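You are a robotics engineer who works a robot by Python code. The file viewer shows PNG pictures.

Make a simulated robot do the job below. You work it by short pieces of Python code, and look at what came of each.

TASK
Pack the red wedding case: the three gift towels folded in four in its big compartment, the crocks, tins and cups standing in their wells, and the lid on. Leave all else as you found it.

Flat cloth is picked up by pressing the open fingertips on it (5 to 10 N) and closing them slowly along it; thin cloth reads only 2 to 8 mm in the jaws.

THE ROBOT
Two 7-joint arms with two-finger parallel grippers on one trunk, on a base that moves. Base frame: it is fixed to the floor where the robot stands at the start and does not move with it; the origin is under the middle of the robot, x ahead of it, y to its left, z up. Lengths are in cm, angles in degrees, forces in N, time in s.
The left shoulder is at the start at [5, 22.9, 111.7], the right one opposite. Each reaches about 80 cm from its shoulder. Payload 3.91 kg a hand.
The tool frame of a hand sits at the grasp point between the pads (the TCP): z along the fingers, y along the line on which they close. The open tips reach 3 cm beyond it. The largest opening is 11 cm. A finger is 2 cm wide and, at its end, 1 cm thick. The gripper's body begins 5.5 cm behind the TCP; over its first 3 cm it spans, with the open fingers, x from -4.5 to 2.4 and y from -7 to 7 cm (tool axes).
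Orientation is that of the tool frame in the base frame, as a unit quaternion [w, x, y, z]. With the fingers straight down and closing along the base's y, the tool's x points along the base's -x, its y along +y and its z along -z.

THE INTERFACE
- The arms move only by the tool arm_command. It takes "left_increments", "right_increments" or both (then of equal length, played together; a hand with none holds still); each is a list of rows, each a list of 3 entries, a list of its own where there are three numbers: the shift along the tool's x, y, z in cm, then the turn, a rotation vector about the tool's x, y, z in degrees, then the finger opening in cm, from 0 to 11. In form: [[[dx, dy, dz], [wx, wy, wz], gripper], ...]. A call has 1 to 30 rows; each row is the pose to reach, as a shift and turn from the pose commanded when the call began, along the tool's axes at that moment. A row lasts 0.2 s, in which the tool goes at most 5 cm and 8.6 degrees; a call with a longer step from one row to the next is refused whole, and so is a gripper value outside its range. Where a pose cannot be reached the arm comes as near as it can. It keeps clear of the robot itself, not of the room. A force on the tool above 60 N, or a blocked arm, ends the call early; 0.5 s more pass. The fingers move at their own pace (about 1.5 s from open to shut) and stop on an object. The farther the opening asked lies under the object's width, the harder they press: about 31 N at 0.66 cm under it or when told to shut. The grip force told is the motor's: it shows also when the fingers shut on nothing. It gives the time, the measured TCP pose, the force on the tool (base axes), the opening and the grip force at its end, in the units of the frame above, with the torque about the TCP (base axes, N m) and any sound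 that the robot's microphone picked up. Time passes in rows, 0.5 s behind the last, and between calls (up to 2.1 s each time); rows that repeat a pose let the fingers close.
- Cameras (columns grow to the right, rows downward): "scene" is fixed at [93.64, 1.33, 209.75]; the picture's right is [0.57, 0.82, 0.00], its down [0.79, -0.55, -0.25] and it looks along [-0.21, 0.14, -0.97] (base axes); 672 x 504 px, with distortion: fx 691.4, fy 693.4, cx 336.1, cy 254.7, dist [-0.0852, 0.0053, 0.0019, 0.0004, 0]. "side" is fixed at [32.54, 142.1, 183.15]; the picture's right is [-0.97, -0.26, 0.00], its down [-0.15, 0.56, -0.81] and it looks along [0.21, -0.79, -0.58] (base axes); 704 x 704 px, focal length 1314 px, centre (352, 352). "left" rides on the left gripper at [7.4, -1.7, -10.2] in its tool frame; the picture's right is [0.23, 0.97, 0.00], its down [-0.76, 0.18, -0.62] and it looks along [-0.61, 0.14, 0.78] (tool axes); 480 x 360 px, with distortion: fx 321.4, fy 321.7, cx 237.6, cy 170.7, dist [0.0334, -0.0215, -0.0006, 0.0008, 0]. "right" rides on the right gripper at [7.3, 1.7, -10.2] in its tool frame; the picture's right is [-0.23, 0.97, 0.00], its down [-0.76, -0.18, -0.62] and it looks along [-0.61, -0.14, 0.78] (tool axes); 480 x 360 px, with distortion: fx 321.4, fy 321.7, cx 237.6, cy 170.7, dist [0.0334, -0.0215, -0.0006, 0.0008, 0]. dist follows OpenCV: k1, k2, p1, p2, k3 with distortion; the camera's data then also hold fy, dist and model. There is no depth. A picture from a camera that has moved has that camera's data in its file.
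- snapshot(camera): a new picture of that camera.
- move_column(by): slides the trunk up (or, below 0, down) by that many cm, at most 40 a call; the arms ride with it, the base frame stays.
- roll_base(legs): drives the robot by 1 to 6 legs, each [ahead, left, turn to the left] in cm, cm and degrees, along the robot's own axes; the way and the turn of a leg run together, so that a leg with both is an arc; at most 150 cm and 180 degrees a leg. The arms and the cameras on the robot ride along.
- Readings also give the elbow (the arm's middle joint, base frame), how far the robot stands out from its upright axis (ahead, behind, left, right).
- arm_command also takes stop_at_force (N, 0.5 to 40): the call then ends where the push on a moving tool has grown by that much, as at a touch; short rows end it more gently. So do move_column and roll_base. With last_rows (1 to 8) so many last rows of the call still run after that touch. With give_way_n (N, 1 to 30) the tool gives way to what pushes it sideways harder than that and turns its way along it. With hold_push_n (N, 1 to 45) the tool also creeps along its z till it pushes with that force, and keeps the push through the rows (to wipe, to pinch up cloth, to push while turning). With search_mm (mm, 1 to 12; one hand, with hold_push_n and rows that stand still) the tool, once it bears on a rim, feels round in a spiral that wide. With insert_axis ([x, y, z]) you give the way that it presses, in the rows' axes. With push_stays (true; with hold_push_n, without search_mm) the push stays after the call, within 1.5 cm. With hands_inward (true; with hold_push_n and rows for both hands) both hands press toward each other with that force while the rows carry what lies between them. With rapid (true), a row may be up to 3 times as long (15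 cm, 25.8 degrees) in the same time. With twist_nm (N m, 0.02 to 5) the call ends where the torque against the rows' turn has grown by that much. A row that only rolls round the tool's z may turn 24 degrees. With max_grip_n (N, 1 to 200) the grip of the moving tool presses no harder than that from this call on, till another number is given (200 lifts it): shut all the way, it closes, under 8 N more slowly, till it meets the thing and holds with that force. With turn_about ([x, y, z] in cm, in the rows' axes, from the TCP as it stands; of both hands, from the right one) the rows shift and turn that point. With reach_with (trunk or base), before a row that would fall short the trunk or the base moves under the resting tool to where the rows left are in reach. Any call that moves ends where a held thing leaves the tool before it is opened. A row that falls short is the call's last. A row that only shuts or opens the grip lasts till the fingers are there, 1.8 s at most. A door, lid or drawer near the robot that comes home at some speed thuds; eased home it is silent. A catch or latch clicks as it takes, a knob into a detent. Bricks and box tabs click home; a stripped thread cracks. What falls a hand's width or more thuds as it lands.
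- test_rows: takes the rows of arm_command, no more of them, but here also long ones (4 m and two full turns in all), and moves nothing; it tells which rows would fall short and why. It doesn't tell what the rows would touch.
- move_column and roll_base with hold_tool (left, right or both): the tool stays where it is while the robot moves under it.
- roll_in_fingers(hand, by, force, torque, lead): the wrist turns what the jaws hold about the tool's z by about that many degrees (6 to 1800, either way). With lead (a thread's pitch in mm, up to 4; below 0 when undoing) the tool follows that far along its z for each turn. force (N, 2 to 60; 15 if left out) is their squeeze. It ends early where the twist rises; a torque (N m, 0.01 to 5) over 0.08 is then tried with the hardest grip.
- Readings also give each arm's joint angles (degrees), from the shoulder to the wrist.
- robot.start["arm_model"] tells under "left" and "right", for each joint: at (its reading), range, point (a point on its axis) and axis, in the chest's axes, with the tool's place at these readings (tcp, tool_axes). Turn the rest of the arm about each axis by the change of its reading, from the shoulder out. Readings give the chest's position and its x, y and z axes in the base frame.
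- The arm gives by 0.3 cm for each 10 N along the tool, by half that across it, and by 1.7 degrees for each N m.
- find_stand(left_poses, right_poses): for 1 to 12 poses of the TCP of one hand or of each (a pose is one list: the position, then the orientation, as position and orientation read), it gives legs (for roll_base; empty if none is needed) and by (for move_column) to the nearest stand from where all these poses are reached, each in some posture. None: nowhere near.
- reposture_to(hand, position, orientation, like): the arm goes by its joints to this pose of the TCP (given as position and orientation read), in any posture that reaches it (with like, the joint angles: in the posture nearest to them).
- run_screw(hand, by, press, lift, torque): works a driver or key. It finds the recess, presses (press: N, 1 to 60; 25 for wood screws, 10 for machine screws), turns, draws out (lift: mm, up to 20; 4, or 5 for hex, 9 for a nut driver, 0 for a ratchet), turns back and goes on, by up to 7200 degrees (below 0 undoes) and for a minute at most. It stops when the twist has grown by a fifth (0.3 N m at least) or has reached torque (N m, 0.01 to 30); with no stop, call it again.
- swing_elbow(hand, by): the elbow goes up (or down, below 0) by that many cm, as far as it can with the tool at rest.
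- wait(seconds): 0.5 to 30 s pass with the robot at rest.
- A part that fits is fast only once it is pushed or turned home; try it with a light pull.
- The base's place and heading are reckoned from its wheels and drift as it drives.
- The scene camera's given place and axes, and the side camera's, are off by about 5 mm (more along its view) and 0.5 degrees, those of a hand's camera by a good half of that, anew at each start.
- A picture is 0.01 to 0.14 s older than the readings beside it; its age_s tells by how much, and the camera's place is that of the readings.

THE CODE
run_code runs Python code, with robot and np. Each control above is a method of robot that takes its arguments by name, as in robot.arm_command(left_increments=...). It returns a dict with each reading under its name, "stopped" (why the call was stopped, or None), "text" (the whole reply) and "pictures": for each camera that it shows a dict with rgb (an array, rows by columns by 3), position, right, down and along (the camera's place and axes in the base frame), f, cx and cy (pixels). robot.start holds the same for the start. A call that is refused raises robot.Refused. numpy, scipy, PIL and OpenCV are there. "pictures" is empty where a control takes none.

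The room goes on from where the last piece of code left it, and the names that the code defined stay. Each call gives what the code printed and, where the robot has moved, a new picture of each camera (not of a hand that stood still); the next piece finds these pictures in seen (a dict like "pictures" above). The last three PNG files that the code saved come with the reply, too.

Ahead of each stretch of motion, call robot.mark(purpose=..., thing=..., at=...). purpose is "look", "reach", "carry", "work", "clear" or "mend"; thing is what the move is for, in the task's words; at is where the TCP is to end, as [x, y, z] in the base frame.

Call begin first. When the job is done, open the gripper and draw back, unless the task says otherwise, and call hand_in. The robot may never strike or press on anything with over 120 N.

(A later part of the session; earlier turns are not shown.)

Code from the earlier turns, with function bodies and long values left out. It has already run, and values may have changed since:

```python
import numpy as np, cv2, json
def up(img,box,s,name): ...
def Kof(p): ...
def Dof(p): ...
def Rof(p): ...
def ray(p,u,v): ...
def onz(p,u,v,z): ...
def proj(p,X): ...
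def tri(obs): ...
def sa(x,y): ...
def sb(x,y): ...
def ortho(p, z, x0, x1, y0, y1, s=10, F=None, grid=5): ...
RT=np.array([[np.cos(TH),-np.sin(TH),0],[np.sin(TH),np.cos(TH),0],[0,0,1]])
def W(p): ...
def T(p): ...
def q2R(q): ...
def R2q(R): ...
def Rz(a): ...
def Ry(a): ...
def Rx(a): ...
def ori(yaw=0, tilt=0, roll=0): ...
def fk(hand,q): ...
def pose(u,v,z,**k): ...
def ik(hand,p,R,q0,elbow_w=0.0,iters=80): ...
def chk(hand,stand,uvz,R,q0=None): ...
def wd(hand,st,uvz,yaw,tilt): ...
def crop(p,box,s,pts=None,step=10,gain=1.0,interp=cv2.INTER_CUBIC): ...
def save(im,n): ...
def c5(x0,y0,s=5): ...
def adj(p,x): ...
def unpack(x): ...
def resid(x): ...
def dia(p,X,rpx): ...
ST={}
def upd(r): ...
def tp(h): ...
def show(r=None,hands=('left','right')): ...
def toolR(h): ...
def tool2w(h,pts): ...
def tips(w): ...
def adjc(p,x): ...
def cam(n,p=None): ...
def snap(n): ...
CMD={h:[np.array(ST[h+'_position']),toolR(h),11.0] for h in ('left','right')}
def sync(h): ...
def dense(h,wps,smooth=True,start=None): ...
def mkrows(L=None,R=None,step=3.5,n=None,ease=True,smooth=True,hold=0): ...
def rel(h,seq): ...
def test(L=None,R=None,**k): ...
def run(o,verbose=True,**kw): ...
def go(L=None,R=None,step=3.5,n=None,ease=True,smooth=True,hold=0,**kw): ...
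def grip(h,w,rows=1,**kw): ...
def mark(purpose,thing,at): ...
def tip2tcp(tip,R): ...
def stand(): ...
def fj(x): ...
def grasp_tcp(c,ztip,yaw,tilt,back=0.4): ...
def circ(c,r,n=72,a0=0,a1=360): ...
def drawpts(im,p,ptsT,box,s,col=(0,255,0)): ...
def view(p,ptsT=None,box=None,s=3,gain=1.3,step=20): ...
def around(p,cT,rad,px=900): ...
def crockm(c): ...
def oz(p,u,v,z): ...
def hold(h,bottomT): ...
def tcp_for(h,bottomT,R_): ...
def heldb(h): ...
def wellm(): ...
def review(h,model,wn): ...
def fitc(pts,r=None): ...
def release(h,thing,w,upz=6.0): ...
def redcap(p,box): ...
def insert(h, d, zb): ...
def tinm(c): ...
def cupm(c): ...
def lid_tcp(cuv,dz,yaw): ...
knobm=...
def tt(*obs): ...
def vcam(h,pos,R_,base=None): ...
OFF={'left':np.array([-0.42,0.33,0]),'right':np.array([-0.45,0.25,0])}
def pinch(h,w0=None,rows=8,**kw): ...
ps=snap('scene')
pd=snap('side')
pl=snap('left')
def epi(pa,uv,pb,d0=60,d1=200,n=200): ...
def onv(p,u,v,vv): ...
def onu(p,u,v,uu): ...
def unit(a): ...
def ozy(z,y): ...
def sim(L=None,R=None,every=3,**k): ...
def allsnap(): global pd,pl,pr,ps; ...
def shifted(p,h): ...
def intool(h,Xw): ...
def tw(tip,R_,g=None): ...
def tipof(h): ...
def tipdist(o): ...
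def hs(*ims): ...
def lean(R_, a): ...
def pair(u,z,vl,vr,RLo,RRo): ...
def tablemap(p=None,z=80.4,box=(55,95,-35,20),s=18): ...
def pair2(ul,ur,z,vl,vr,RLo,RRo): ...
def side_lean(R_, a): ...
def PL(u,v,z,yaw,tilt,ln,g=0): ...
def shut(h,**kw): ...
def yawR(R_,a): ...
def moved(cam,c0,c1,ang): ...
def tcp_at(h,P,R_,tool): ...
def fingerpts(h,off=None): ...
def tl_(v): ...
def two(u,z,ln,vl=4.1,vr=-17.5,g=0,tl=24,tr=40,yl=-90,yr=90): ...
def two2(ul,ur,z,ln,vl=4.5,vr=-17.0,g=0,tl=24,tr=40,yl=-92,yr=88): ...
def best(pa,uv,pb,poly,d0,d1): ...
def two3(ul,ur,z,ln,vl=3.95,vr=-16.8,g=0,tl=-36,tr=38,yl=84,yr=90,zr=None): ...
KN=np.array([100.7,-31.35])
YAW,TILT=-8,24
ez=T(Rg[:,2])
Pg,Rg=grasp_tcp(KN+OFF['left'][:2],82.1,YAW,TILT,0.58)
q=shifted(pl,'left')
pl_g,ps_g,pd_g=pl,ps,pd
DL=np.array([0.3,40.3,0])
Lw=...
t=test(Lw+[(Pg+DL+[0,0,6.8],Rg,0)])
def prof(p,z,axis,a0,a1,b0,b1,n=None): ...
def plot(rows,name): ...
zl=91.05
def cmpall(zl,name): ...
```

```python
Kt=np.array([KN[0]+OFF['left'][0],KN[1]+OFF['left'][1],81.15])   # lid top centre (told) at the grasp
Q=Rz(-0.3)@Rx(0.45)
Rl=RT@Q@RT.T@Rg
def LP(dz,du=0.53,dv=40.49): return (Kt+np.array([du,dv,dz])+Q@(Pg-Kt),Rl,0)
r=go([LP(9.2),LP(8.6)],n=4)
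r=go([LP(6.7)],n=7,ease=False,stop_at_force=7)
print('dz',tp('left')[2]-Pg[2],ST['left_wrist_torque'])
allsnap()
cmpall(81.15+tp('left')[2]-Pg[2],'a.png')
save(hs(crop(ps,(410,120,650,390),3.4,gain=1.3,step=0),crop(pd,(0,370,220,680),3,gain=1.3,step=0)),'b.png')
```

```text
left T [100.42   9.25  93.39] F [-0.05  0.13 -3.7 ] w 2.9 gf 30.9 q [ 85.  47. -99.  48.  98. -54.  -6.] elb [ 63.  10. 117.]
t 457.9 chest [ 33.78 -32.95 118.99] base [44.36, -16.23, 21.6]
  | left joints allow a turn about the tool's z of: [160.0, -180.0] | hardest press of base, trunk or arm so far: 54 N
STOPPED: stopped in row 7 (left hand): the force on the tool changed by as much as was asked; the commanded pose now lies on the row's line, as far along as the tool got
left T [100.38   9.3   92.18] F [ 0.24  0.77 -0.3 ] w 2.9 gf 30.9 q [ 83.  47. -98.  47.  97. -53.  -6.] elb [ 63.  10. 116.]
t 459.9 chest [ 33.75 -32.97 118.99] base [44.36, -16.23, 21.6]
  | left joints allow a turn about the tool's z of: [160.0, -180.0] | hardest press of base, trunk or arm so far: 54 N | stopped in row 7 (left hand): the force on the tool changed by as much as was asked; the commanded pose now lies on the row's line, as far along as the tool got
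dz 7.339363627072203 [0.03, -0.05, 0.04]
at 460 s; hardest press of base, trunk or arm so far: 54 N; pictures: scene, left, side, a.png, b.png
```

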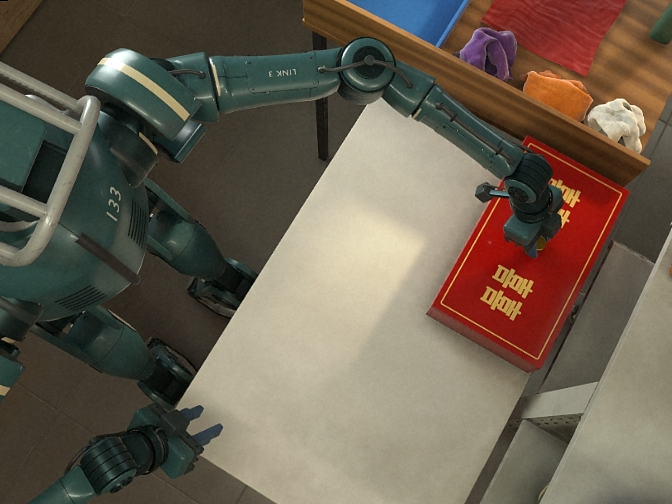

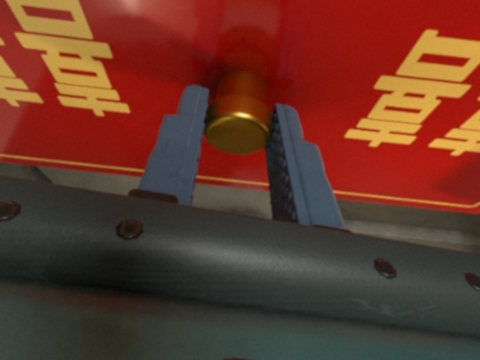

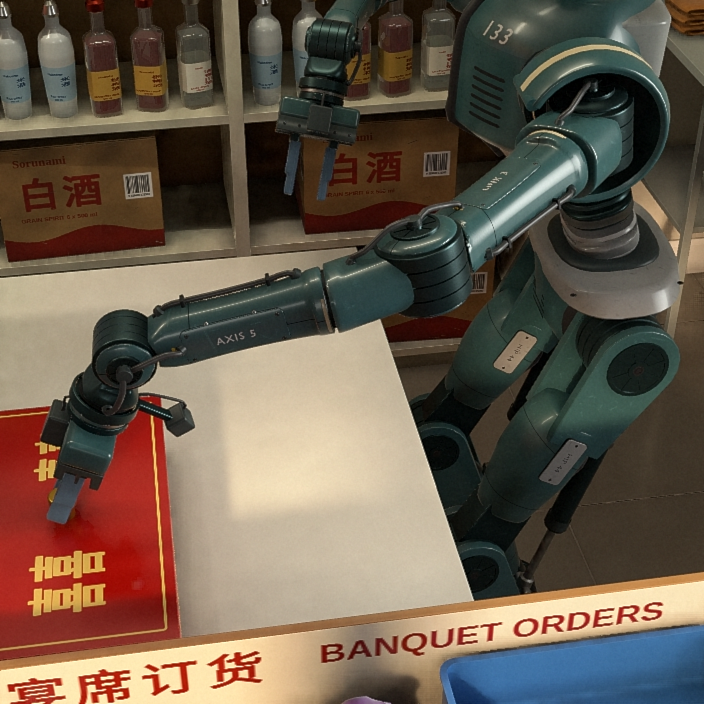

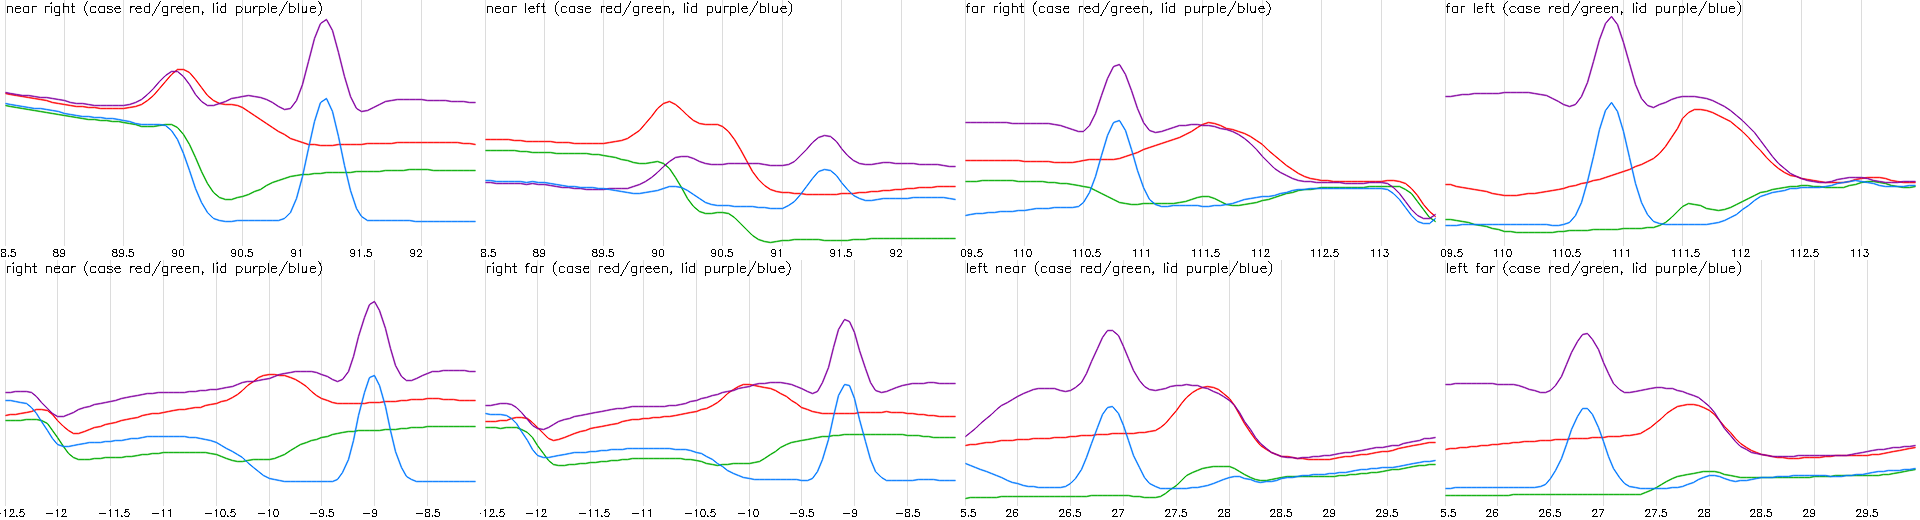

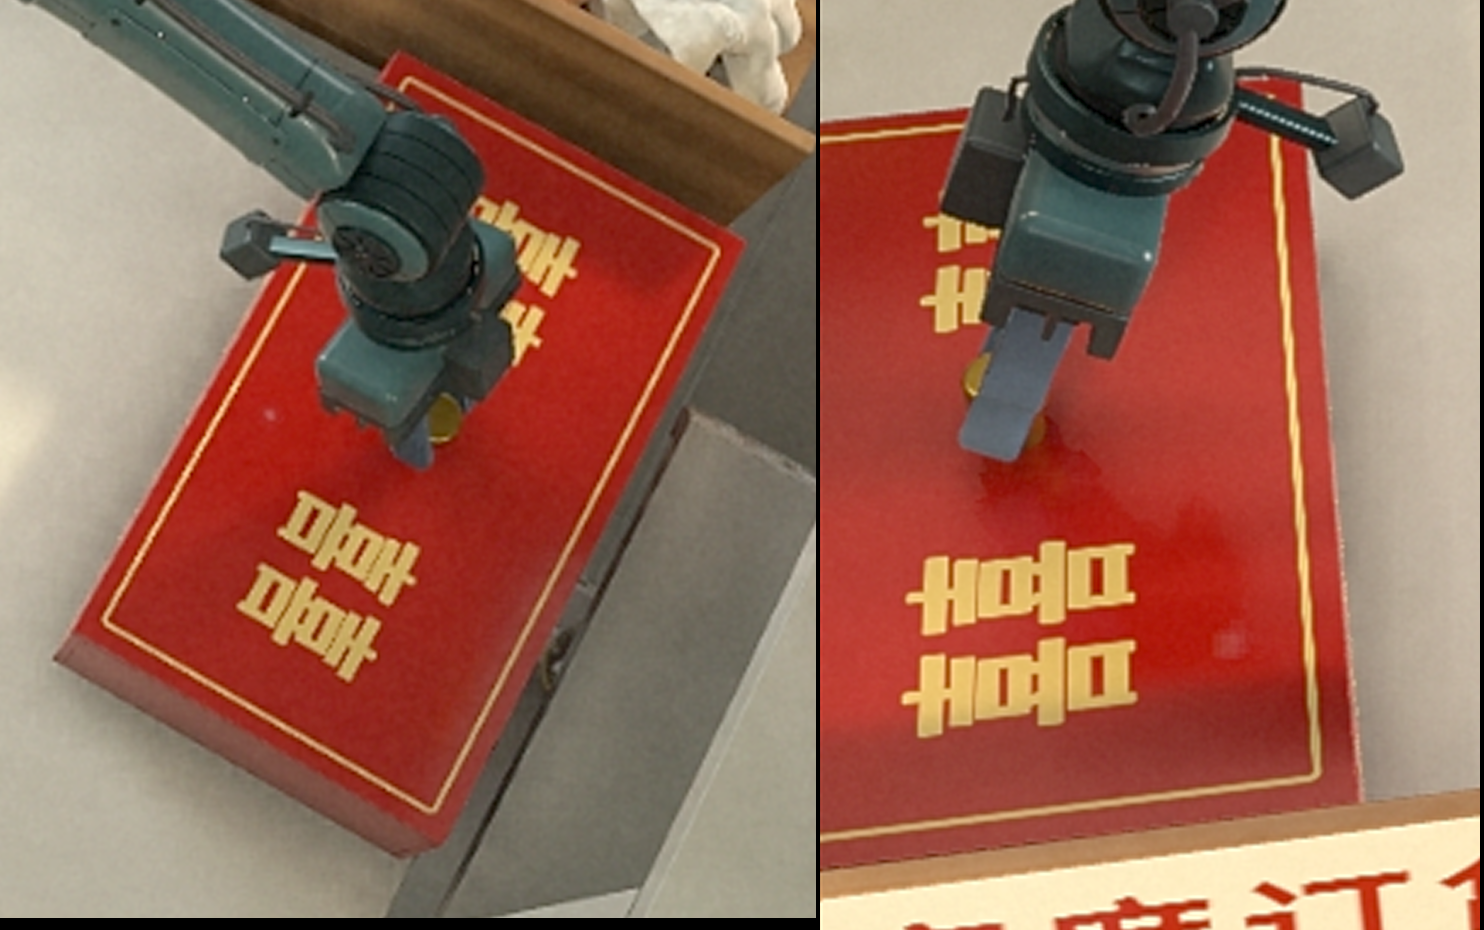

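```python
p1=tp('left');R1=CMD['left'][1]
mark('work','lid: press home',p1-[0,0,0.2])
r=go([(p1-[0,0,1.0],R1,0)],n=7,ease=False,stop_at_force=20)
print(r['text'])
print('dz',tp('left')[2]-Pg[2])
allsnap()
def gold(p,z):
    out=[]
    for ax,a0,a1,b0,b1 in (('v',-10,-8,92,95),('v',-10,-8,103,106),('v',25.8,27.8,92,96),('v',25.8,27.8,101,105),('u',90.5,92.2,-7,-3),('u',90.5,92.2,24,26)):
        a,c=prof(p,z,ax,a0,a1,b0,b1);g=c[:,1]-np.median(c[:,1]);g=np.clip(g-0.4*g.max(),0,None);out.append((a*g).sum()/g.sum())
    return np.round(out,2)
print(gold(ps,88.4),gold(pd,88.4))
```

```text
off left 0.99
left T [100.32   9.28  92.17] F [-2.6   1.52 12.8 ] w 2.9 gf 31.4 q [ 83.  47. -98.  47.  97. -53.  -7.] elb [ 63.  10. 116.]
t 461.6 chest [ 33.57 -33.03 119.01] base [44.35, -16.24, 21.6]
  | left joints allow a turn about the tool's z of: [160.0, -180.0] | hardest press of base, trunk or arm so far: 54 N
time_s: 461.6
left_position: [87.4, 50.12, 92.17]
left_orientation: [0.209, -0.136, 0.968, 0.035]
left_force: [-3.0, 0.3, 12.8]
left_wrist_torque: [0.0, -0.01, -0.03]
left_grip_width: 2.9
left_finger_force: 31.4
left_joint angles: [82.6, 46.9, -97.5, 47.2, 97.3, -52.8, -6.6]
left_elbow: [53.5, 35.21, 115.79]
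right_position: [80.65, -16.1, 95.5]
right_orientation: [-0.249, 0.771, -0.566, -0.155]
right_force: [-0.5, -0.1, -1.9]
right_wrist_torque: [0.15, -0.07, -0.05]
right_grip_width: 3.59
right_finger_force: 0.1
right_joint angles: [55.1, 66.3, -71.6, 138.5, -113.0, 57.0, 165.2]
right_elbow: [78.9, -56.61, 111.42]
left joints allow a turn about the tool's z of: [160.0, -180.0]
trunk travel left (down, up): [-41.0, 9.3]
robot x, y, heading: [44.35, -16.24, 21.6]
stands out: [67.0, 30.0, 52.0, 57.0]
chest position: [44.26, -16.1, 119.01]
chest axes: [[0.9291, 0.3698, 0.0018], [-0.3698, 0.9291, 0.0009], [-0.0013, -0.0015, 1.0]]
hardest press of base, trunk or arm so far: 54 N
stops so far: 2
dz 7.329363627072198
[-9.01 -9.07 26.9  26.87 91.15 91.31] [-8.68 -9.29 26.88 26.82 91.22 91.4 ]
at 462 s; hardest press of base, trunk or arm so far: 54 N; pictures: scene, side
```

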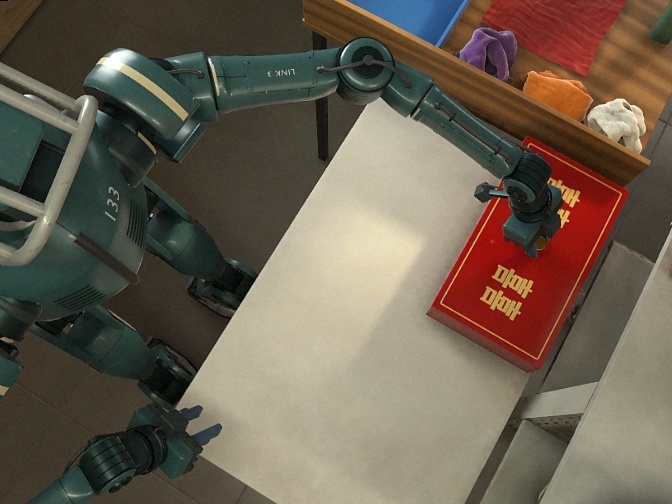

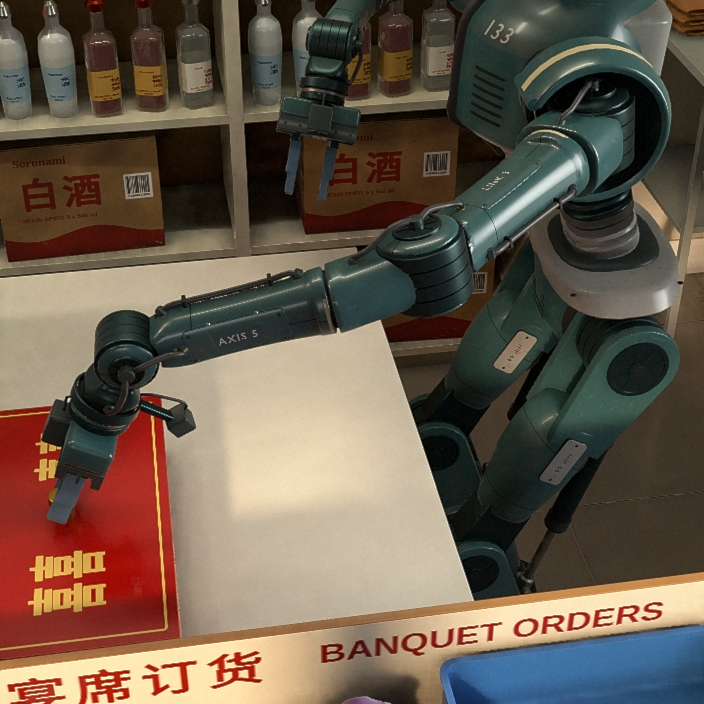

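```python
pr=snap('right');print(T(pr['position']))
q=shifted(pr,'right')
pts=np.array([[u,v,z] for z in (87.9,88.4) for u,v in [(90.1,x) for x in (-10.25,0,10,28)]+[(x,-10.25) for x in (95,100,112)]])
print(proj(q,W(pts)).round(0))
save(np.vstack([crop(pr,(40,130,300,260),7,gain=1.8,step=20)]),'a.png')
save(hs(crop(ps,(420,290,550,380),8,gain=1.5)),'b.png')
```

```text
[ 62.13 -59.09  99.6 ]
[[202. 200.]
 [225. 212.]
 [243. 220.]
 [265. 232.]
 [178. 200.]
 [155. 200.]
 [106. 201.]
 [201. 203.]
 [225. 214.]
 [242. 223.]
 [265. 234.]
 [178. 203.]
 [155. 203.]
 [105. 203.]]
at 462 s; hardest press of base, trunk or arm so far: 54 N; pictures: a.png, b.png
```

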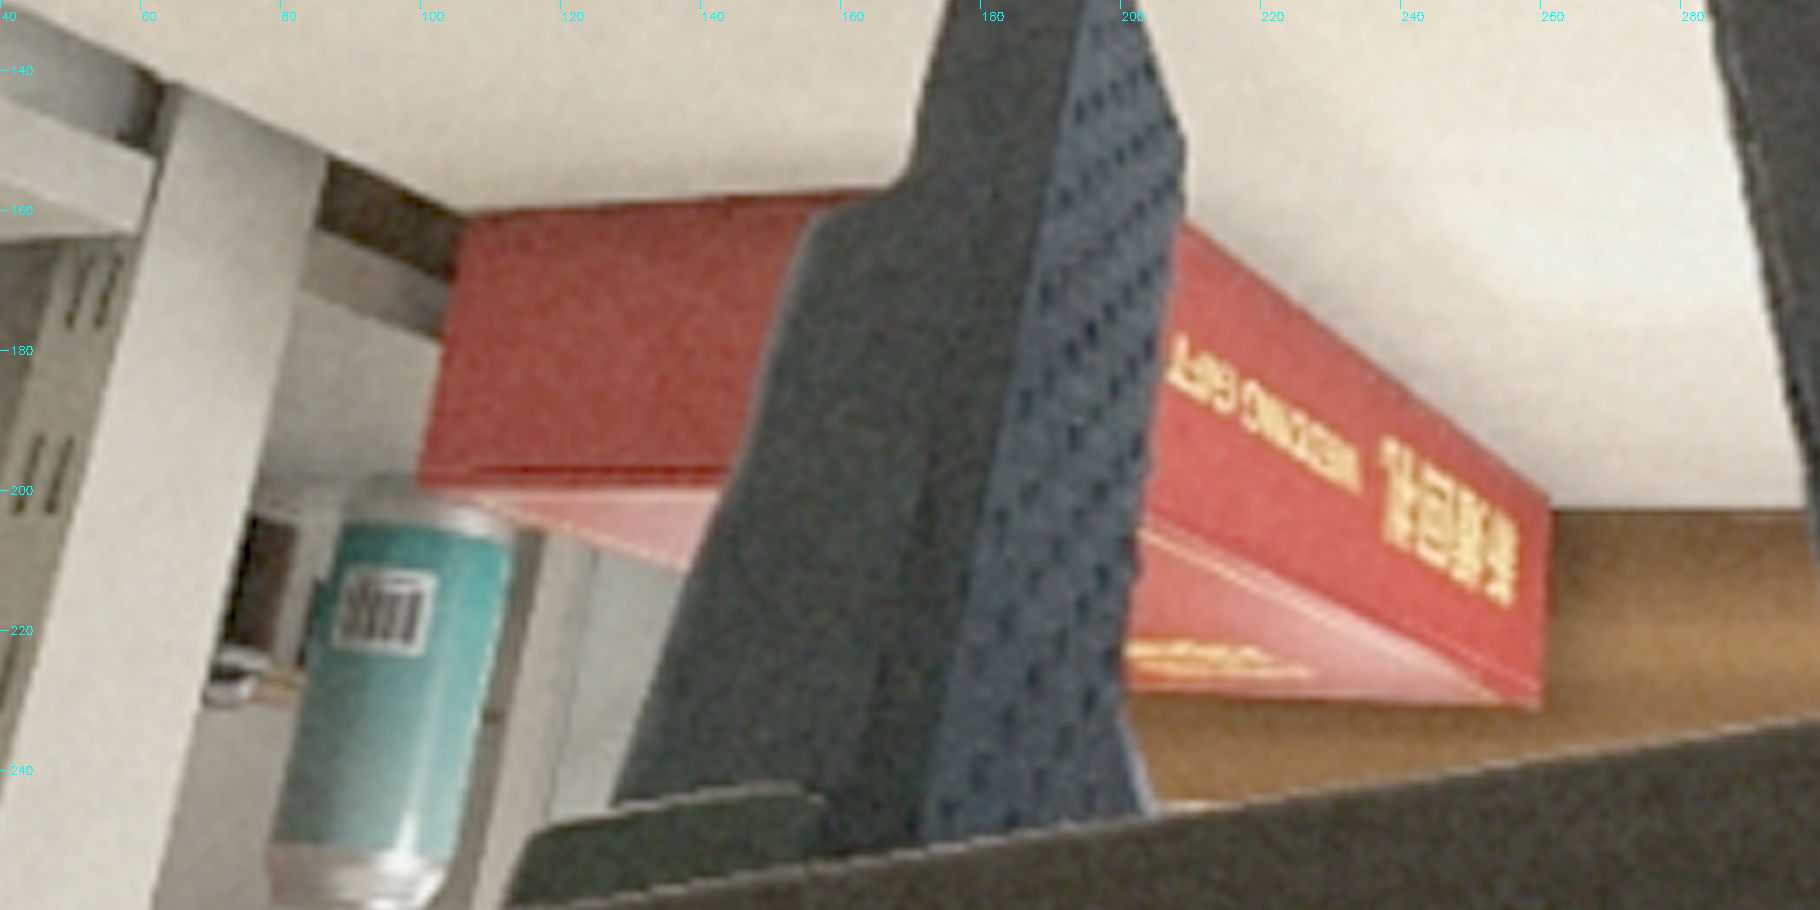

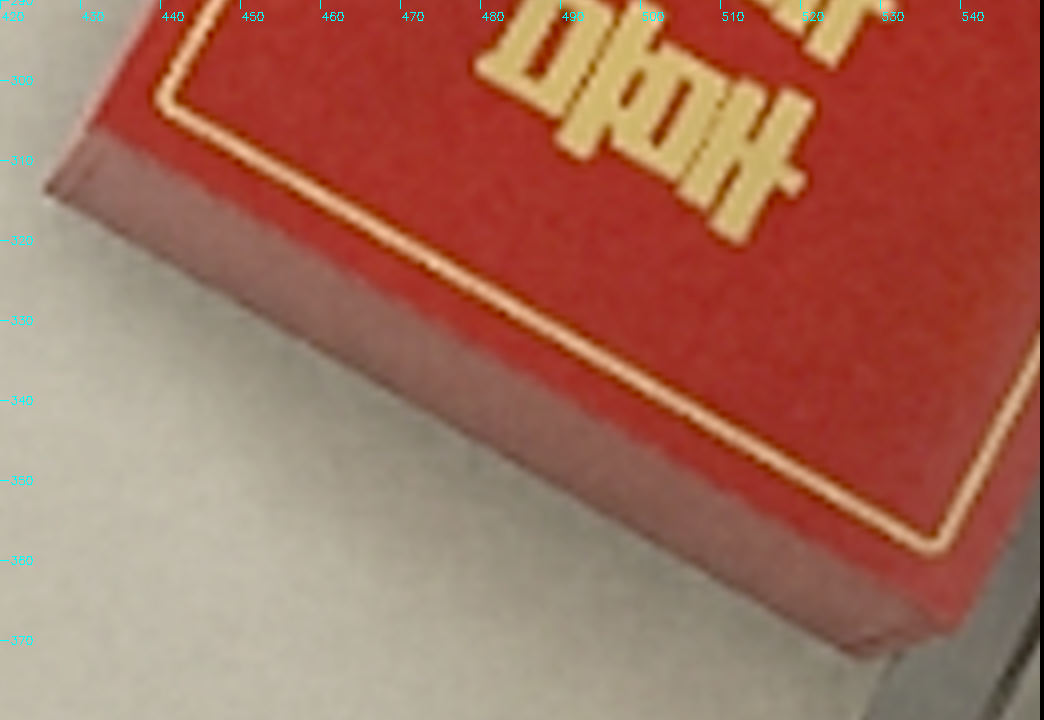

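```python
pc=T(CMD['left'][0])
r=go([(pc+[0.2,-0.1,-1.8],R1,0)],n=6,ease=False,stop_at_force=22)
print('dz',tp('left')[2]-Pg[2],ST['left_wrist_torque'],[l for l in r['text'].split('\n') if 'sound' in l or 'click' in l])
allsnap()
print(gold(ps,88.4),gold(pd,88.4))
save(np.vstack([crop(pr,(40,130,300,260),7,gain=1.8,step=20)]),'a.png')
```

```text
off left 2.0
left T [100.42   9.27  91.37] F [-7.98  2.99 29.4 ] w 2.9 gf 31.2 q [ 81.  46. -96.  45.  98. -52.  -8.] elb [ 63.   9. 115.]
t 463.1 chest [ 33.35 -33.14 119.04] base [44.35, -16.24, 21.6]
  | left joints allow a turn about the tool's z of: [160.0, -180.0] | hardest press of base, trunk or arm so far: 54 N
dz 6.5293636270722 [-0.11, -0.1, -0.11] []
[-9.03 -9.07 26.89 26.86 91.16 91.31] [-9.88 -9.3  26.87 26.81 91.23 91.4 ]
at 463 s; hardest press of base, trunk or arm so far: 54 N; pictures: scene, left, side, a.png
```

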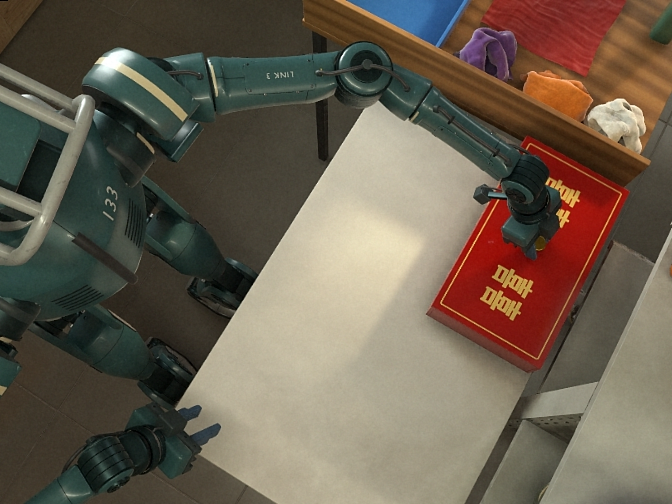

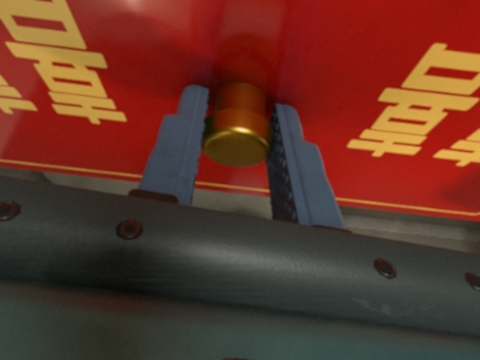

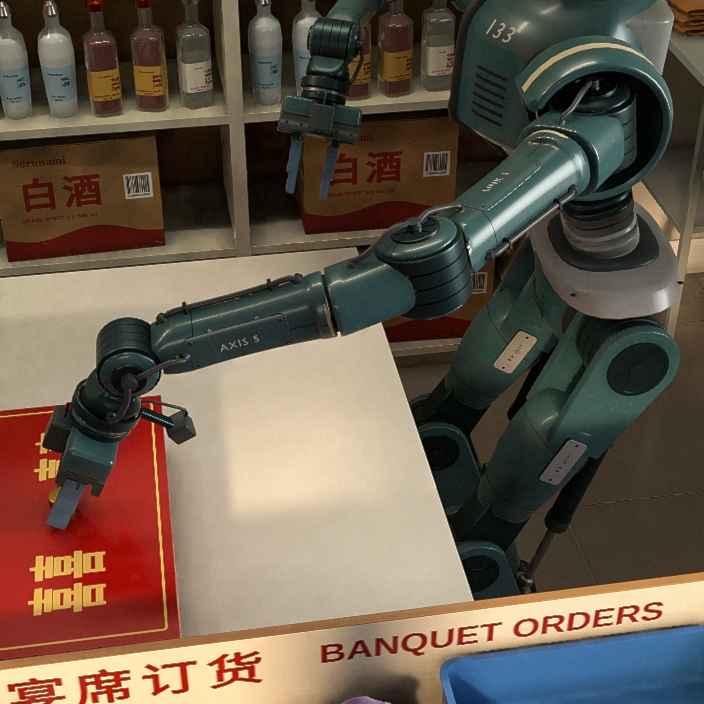

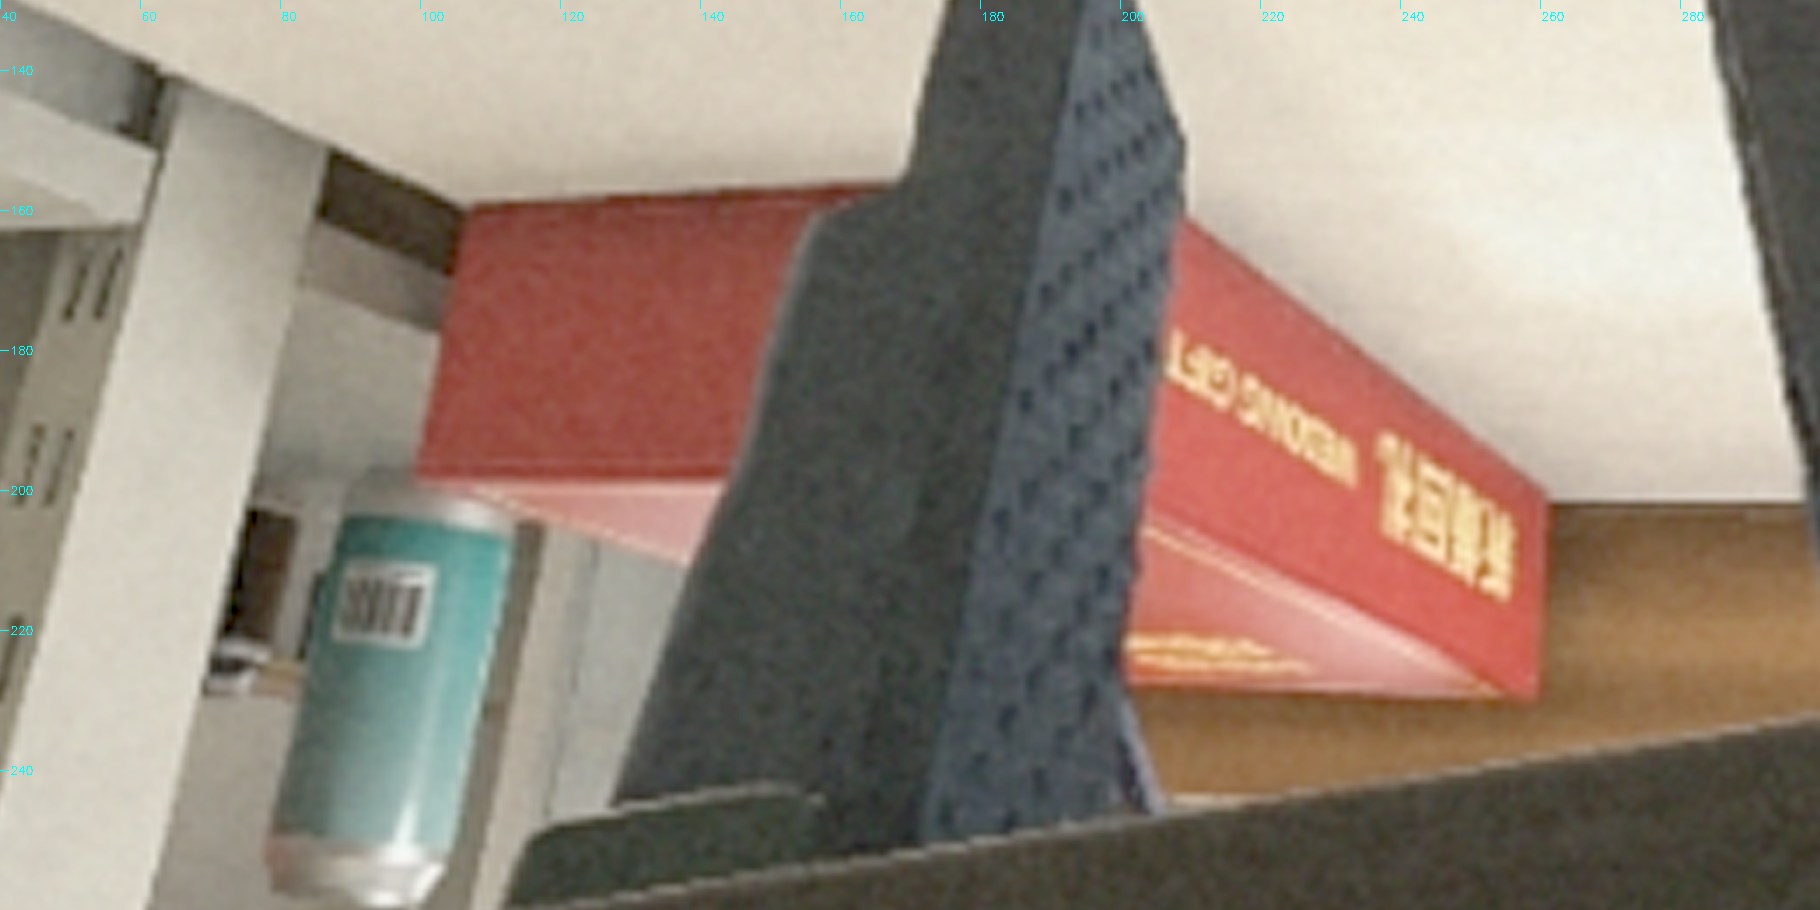

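```python
pm=tp('left');ez=T(R1[:,2])
mark('clear','lid',np.array([76,4,104]))
r=run({'left':[(W(pm-[0,0,1.2]),R1,0),(W(pm-[0,0,0.45]),R1,3.4),(W(pm-[0,0,0.1]),R1,4.4),(W(pm+[0,0,0.05]),R1,5.2)]})
Lw=[(pm-ez*3.0,R1,6),(pm-ez*8+[-1,0,0],R1,6.5),(np.array([86,6.5,103]),ori(-6,22),7),(np.array([76,3,104]),ori(-4,20),7)]
t=test(Lw)
if 'every row is in reach' in t['text'] and ST['left_grip_width']>3.6:
    r=go(Lw,step=3)
    allsnap()
    print(gold(ps,88.4),gold(pd,88.4))
    save(np.vstack([crop(pr,(40,130,300,260),7,gain=1.8,step=20)]),'a.png')
    save(hs(crop(ps,(410,120,650,390),3.4,gain=1.3,step=0),crop(pd,(0,370,220,680),3,gain=1.3,step=0)),'b.png')
    s0=robot.start['pictures']
    save(np.vstack([hs(s0['scene']['rgb'],ps['rgb']),hs(s0['side']['rgb'][:,:672],pd['rgb'][:,:672])]),'c.png')
```

```text
left T [100.37   9.26  91.38] F [0.22 0.01 0.  ] w 5.17 gf 0.1 q [ 82.  46. -96.  46.  97. -53.  -7.] elb [ 63.  10. 115.]
t 464.2 chest [ 33.76 -32.99 118.96] base [44.36, -16.24, 21.6]
  | left joints allow a turn about the tool's z of: [160.0, -180.0] | hardest press of base, trunk or arm so far: 54 N
test 10 rows: every row is in reach
left T [ 75.98   3.05 104.07] F [-0.01  0.22 -0.5 ] w 7.04 gf 0.1 q [ 99.  88. -93. 122.  82. -78.  35.] elb [ 45.  20. 119.]
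t 467.0 chest [ 33.73 -32.99 118.89] base [44.36, -16.24, 21.6]
  | left joints allow a turn about the tool's z of: [200.0, -130.0] | hardest press of base, trunk or arm so far: 54 N
[-9.1  -9.14 26.82 26.8  91.15 91.26] [-9.3  -9.37 26.8  26.74 91.22 91.35]
at 467 s; hardest press of base, trunk or arm so far: 54 N; pictures: scene, left, side, a.png, b.png, c.png
```

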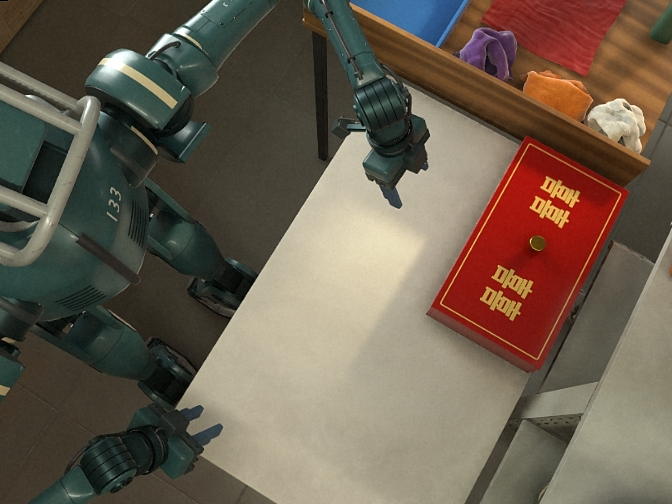

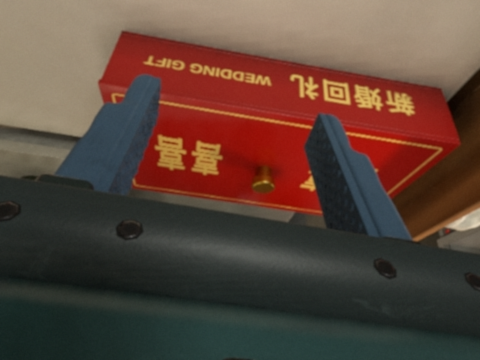

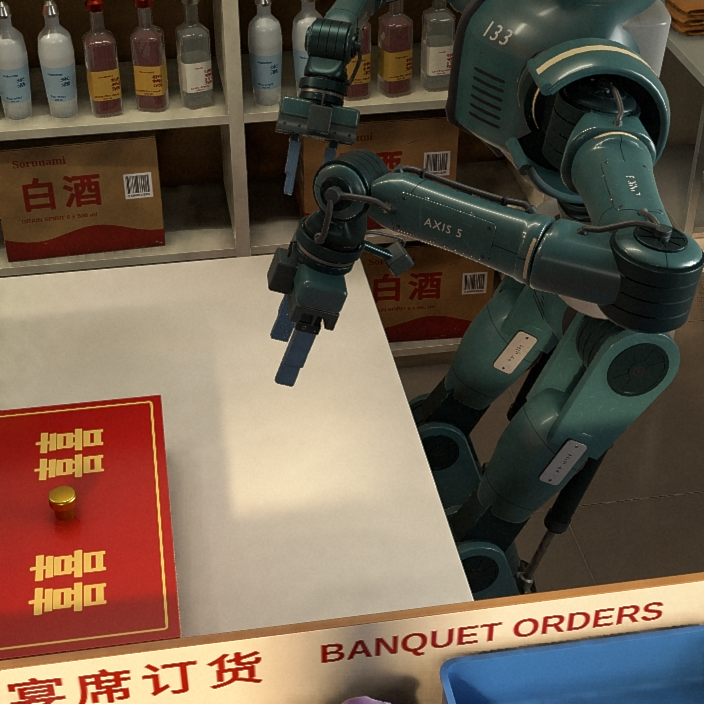

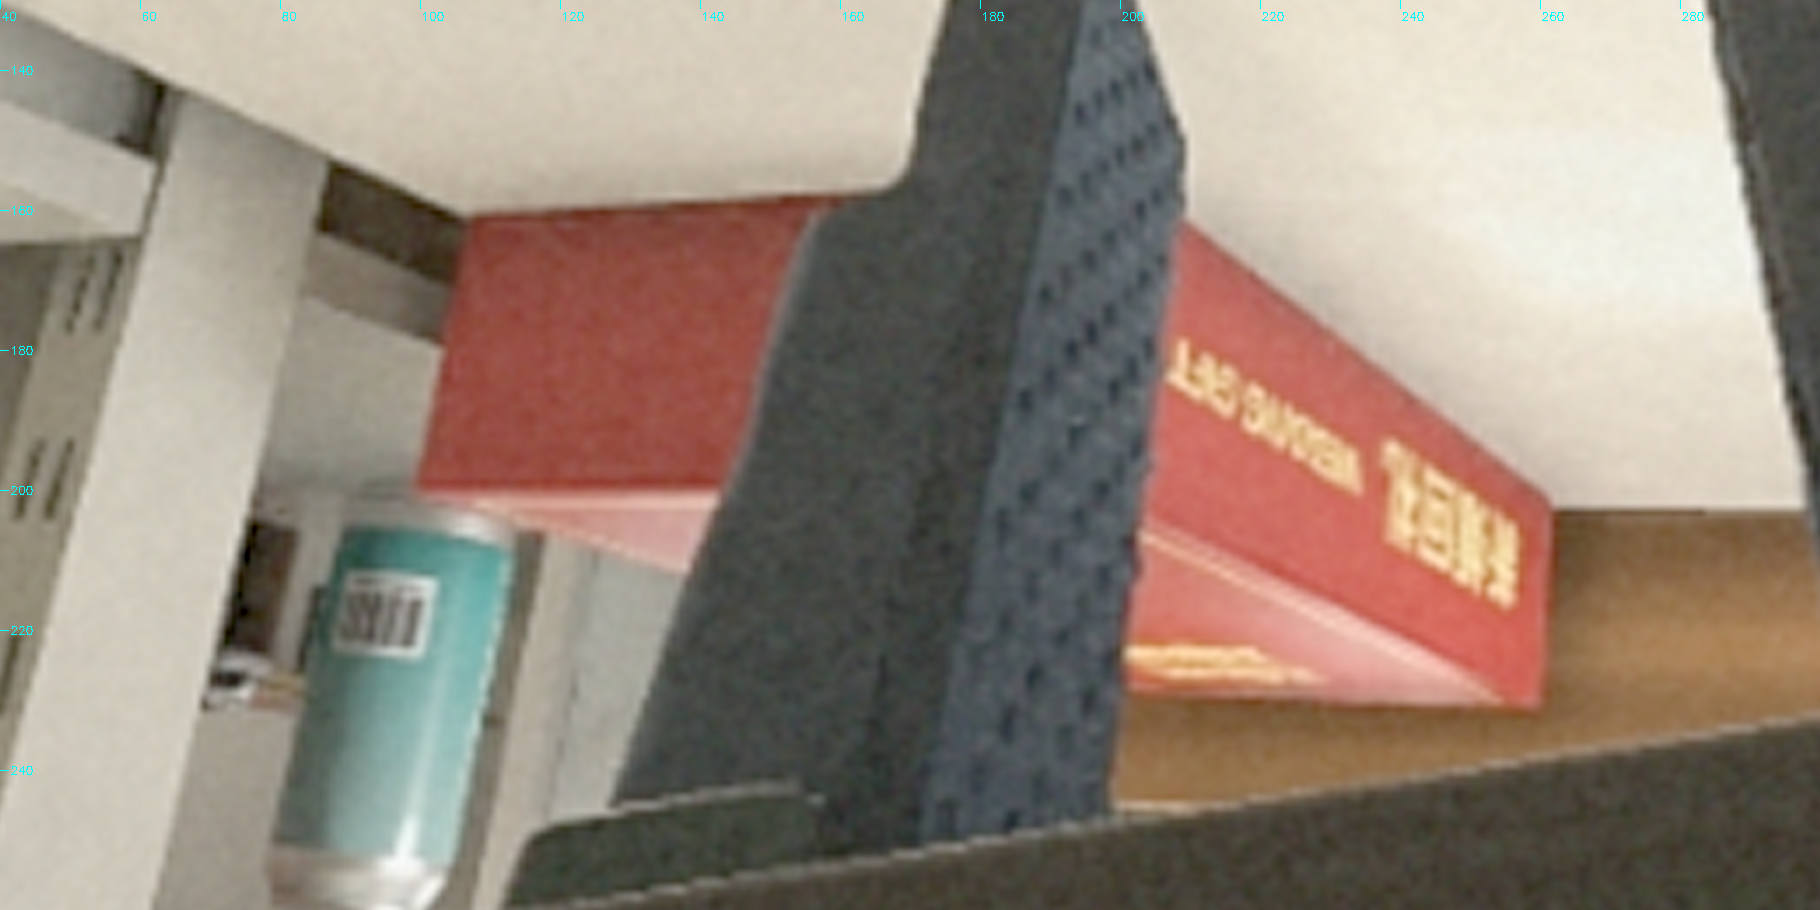

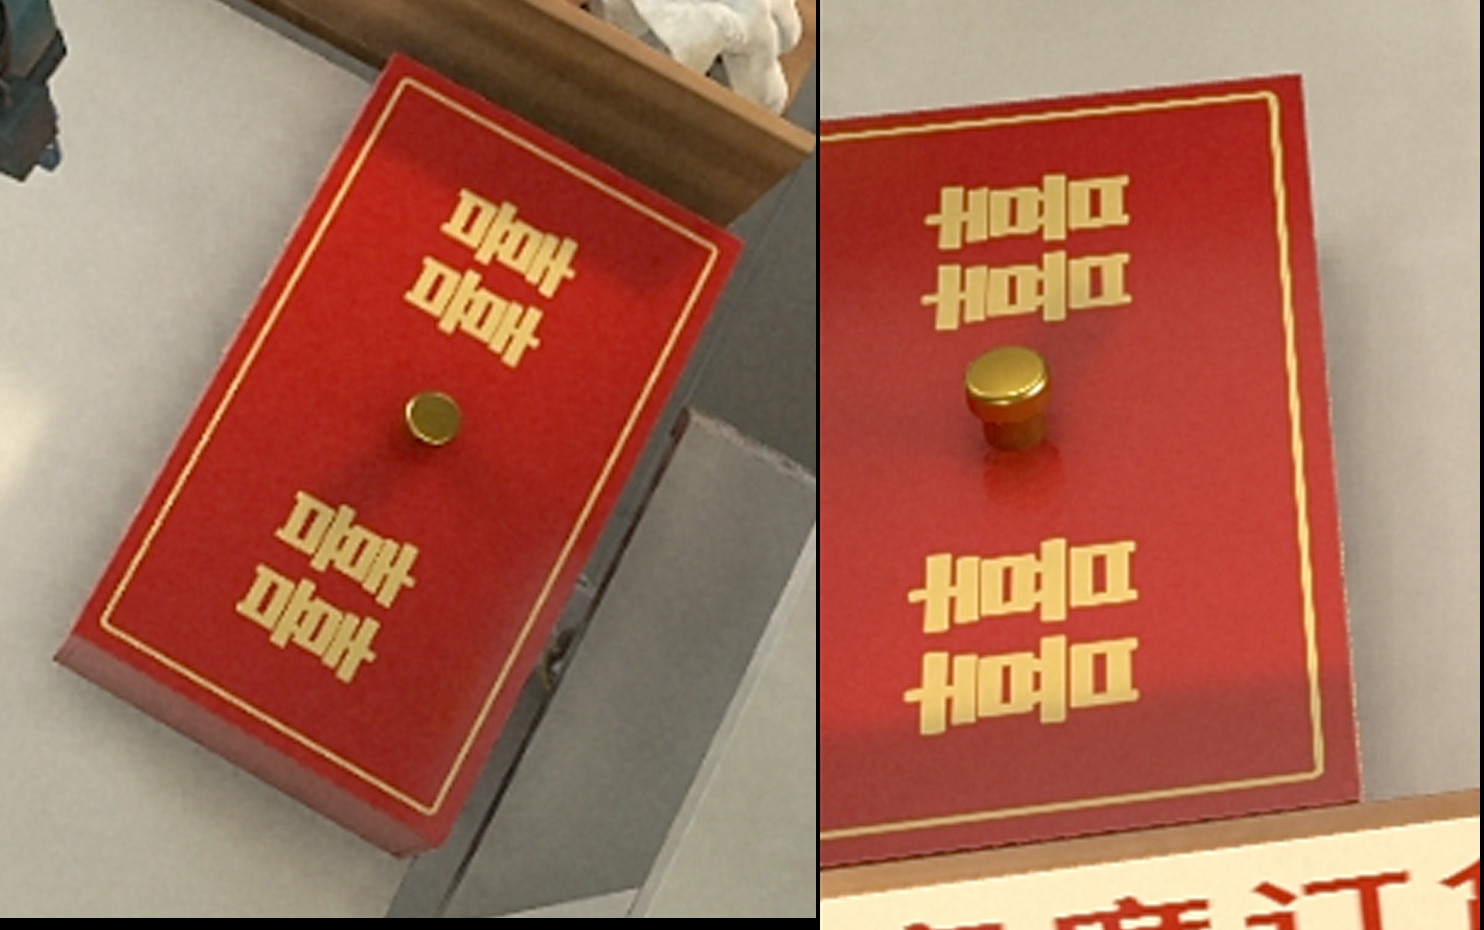

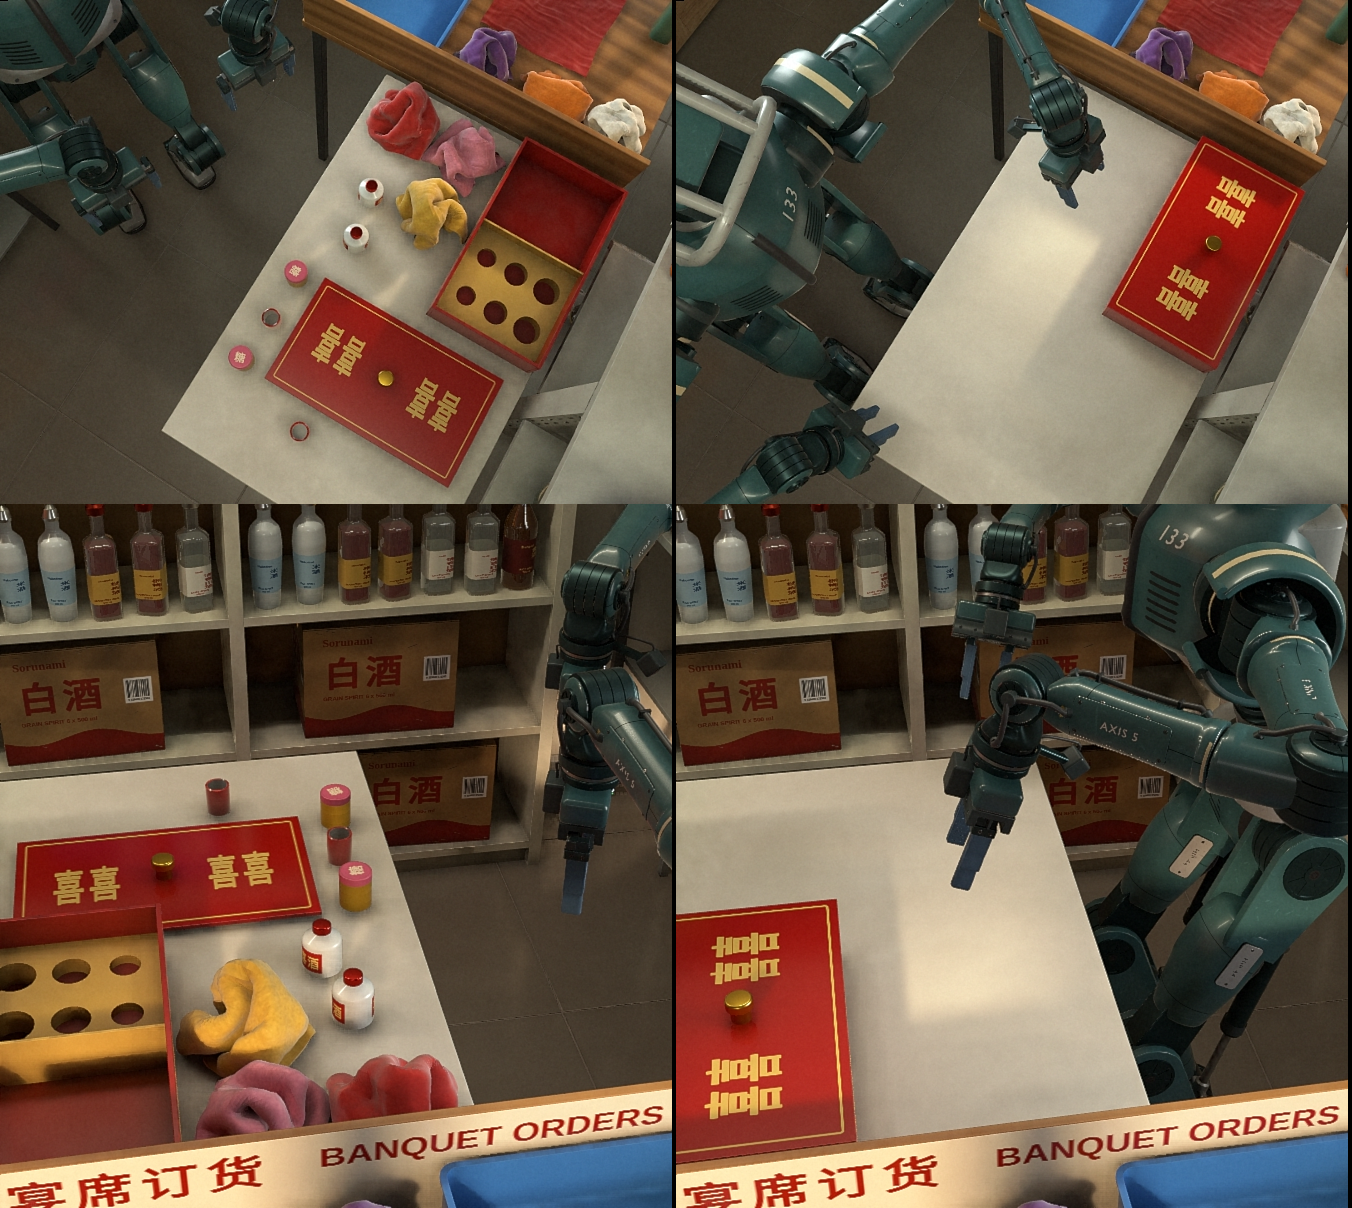

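Request:
hand_in()

```text
Handed in.
```

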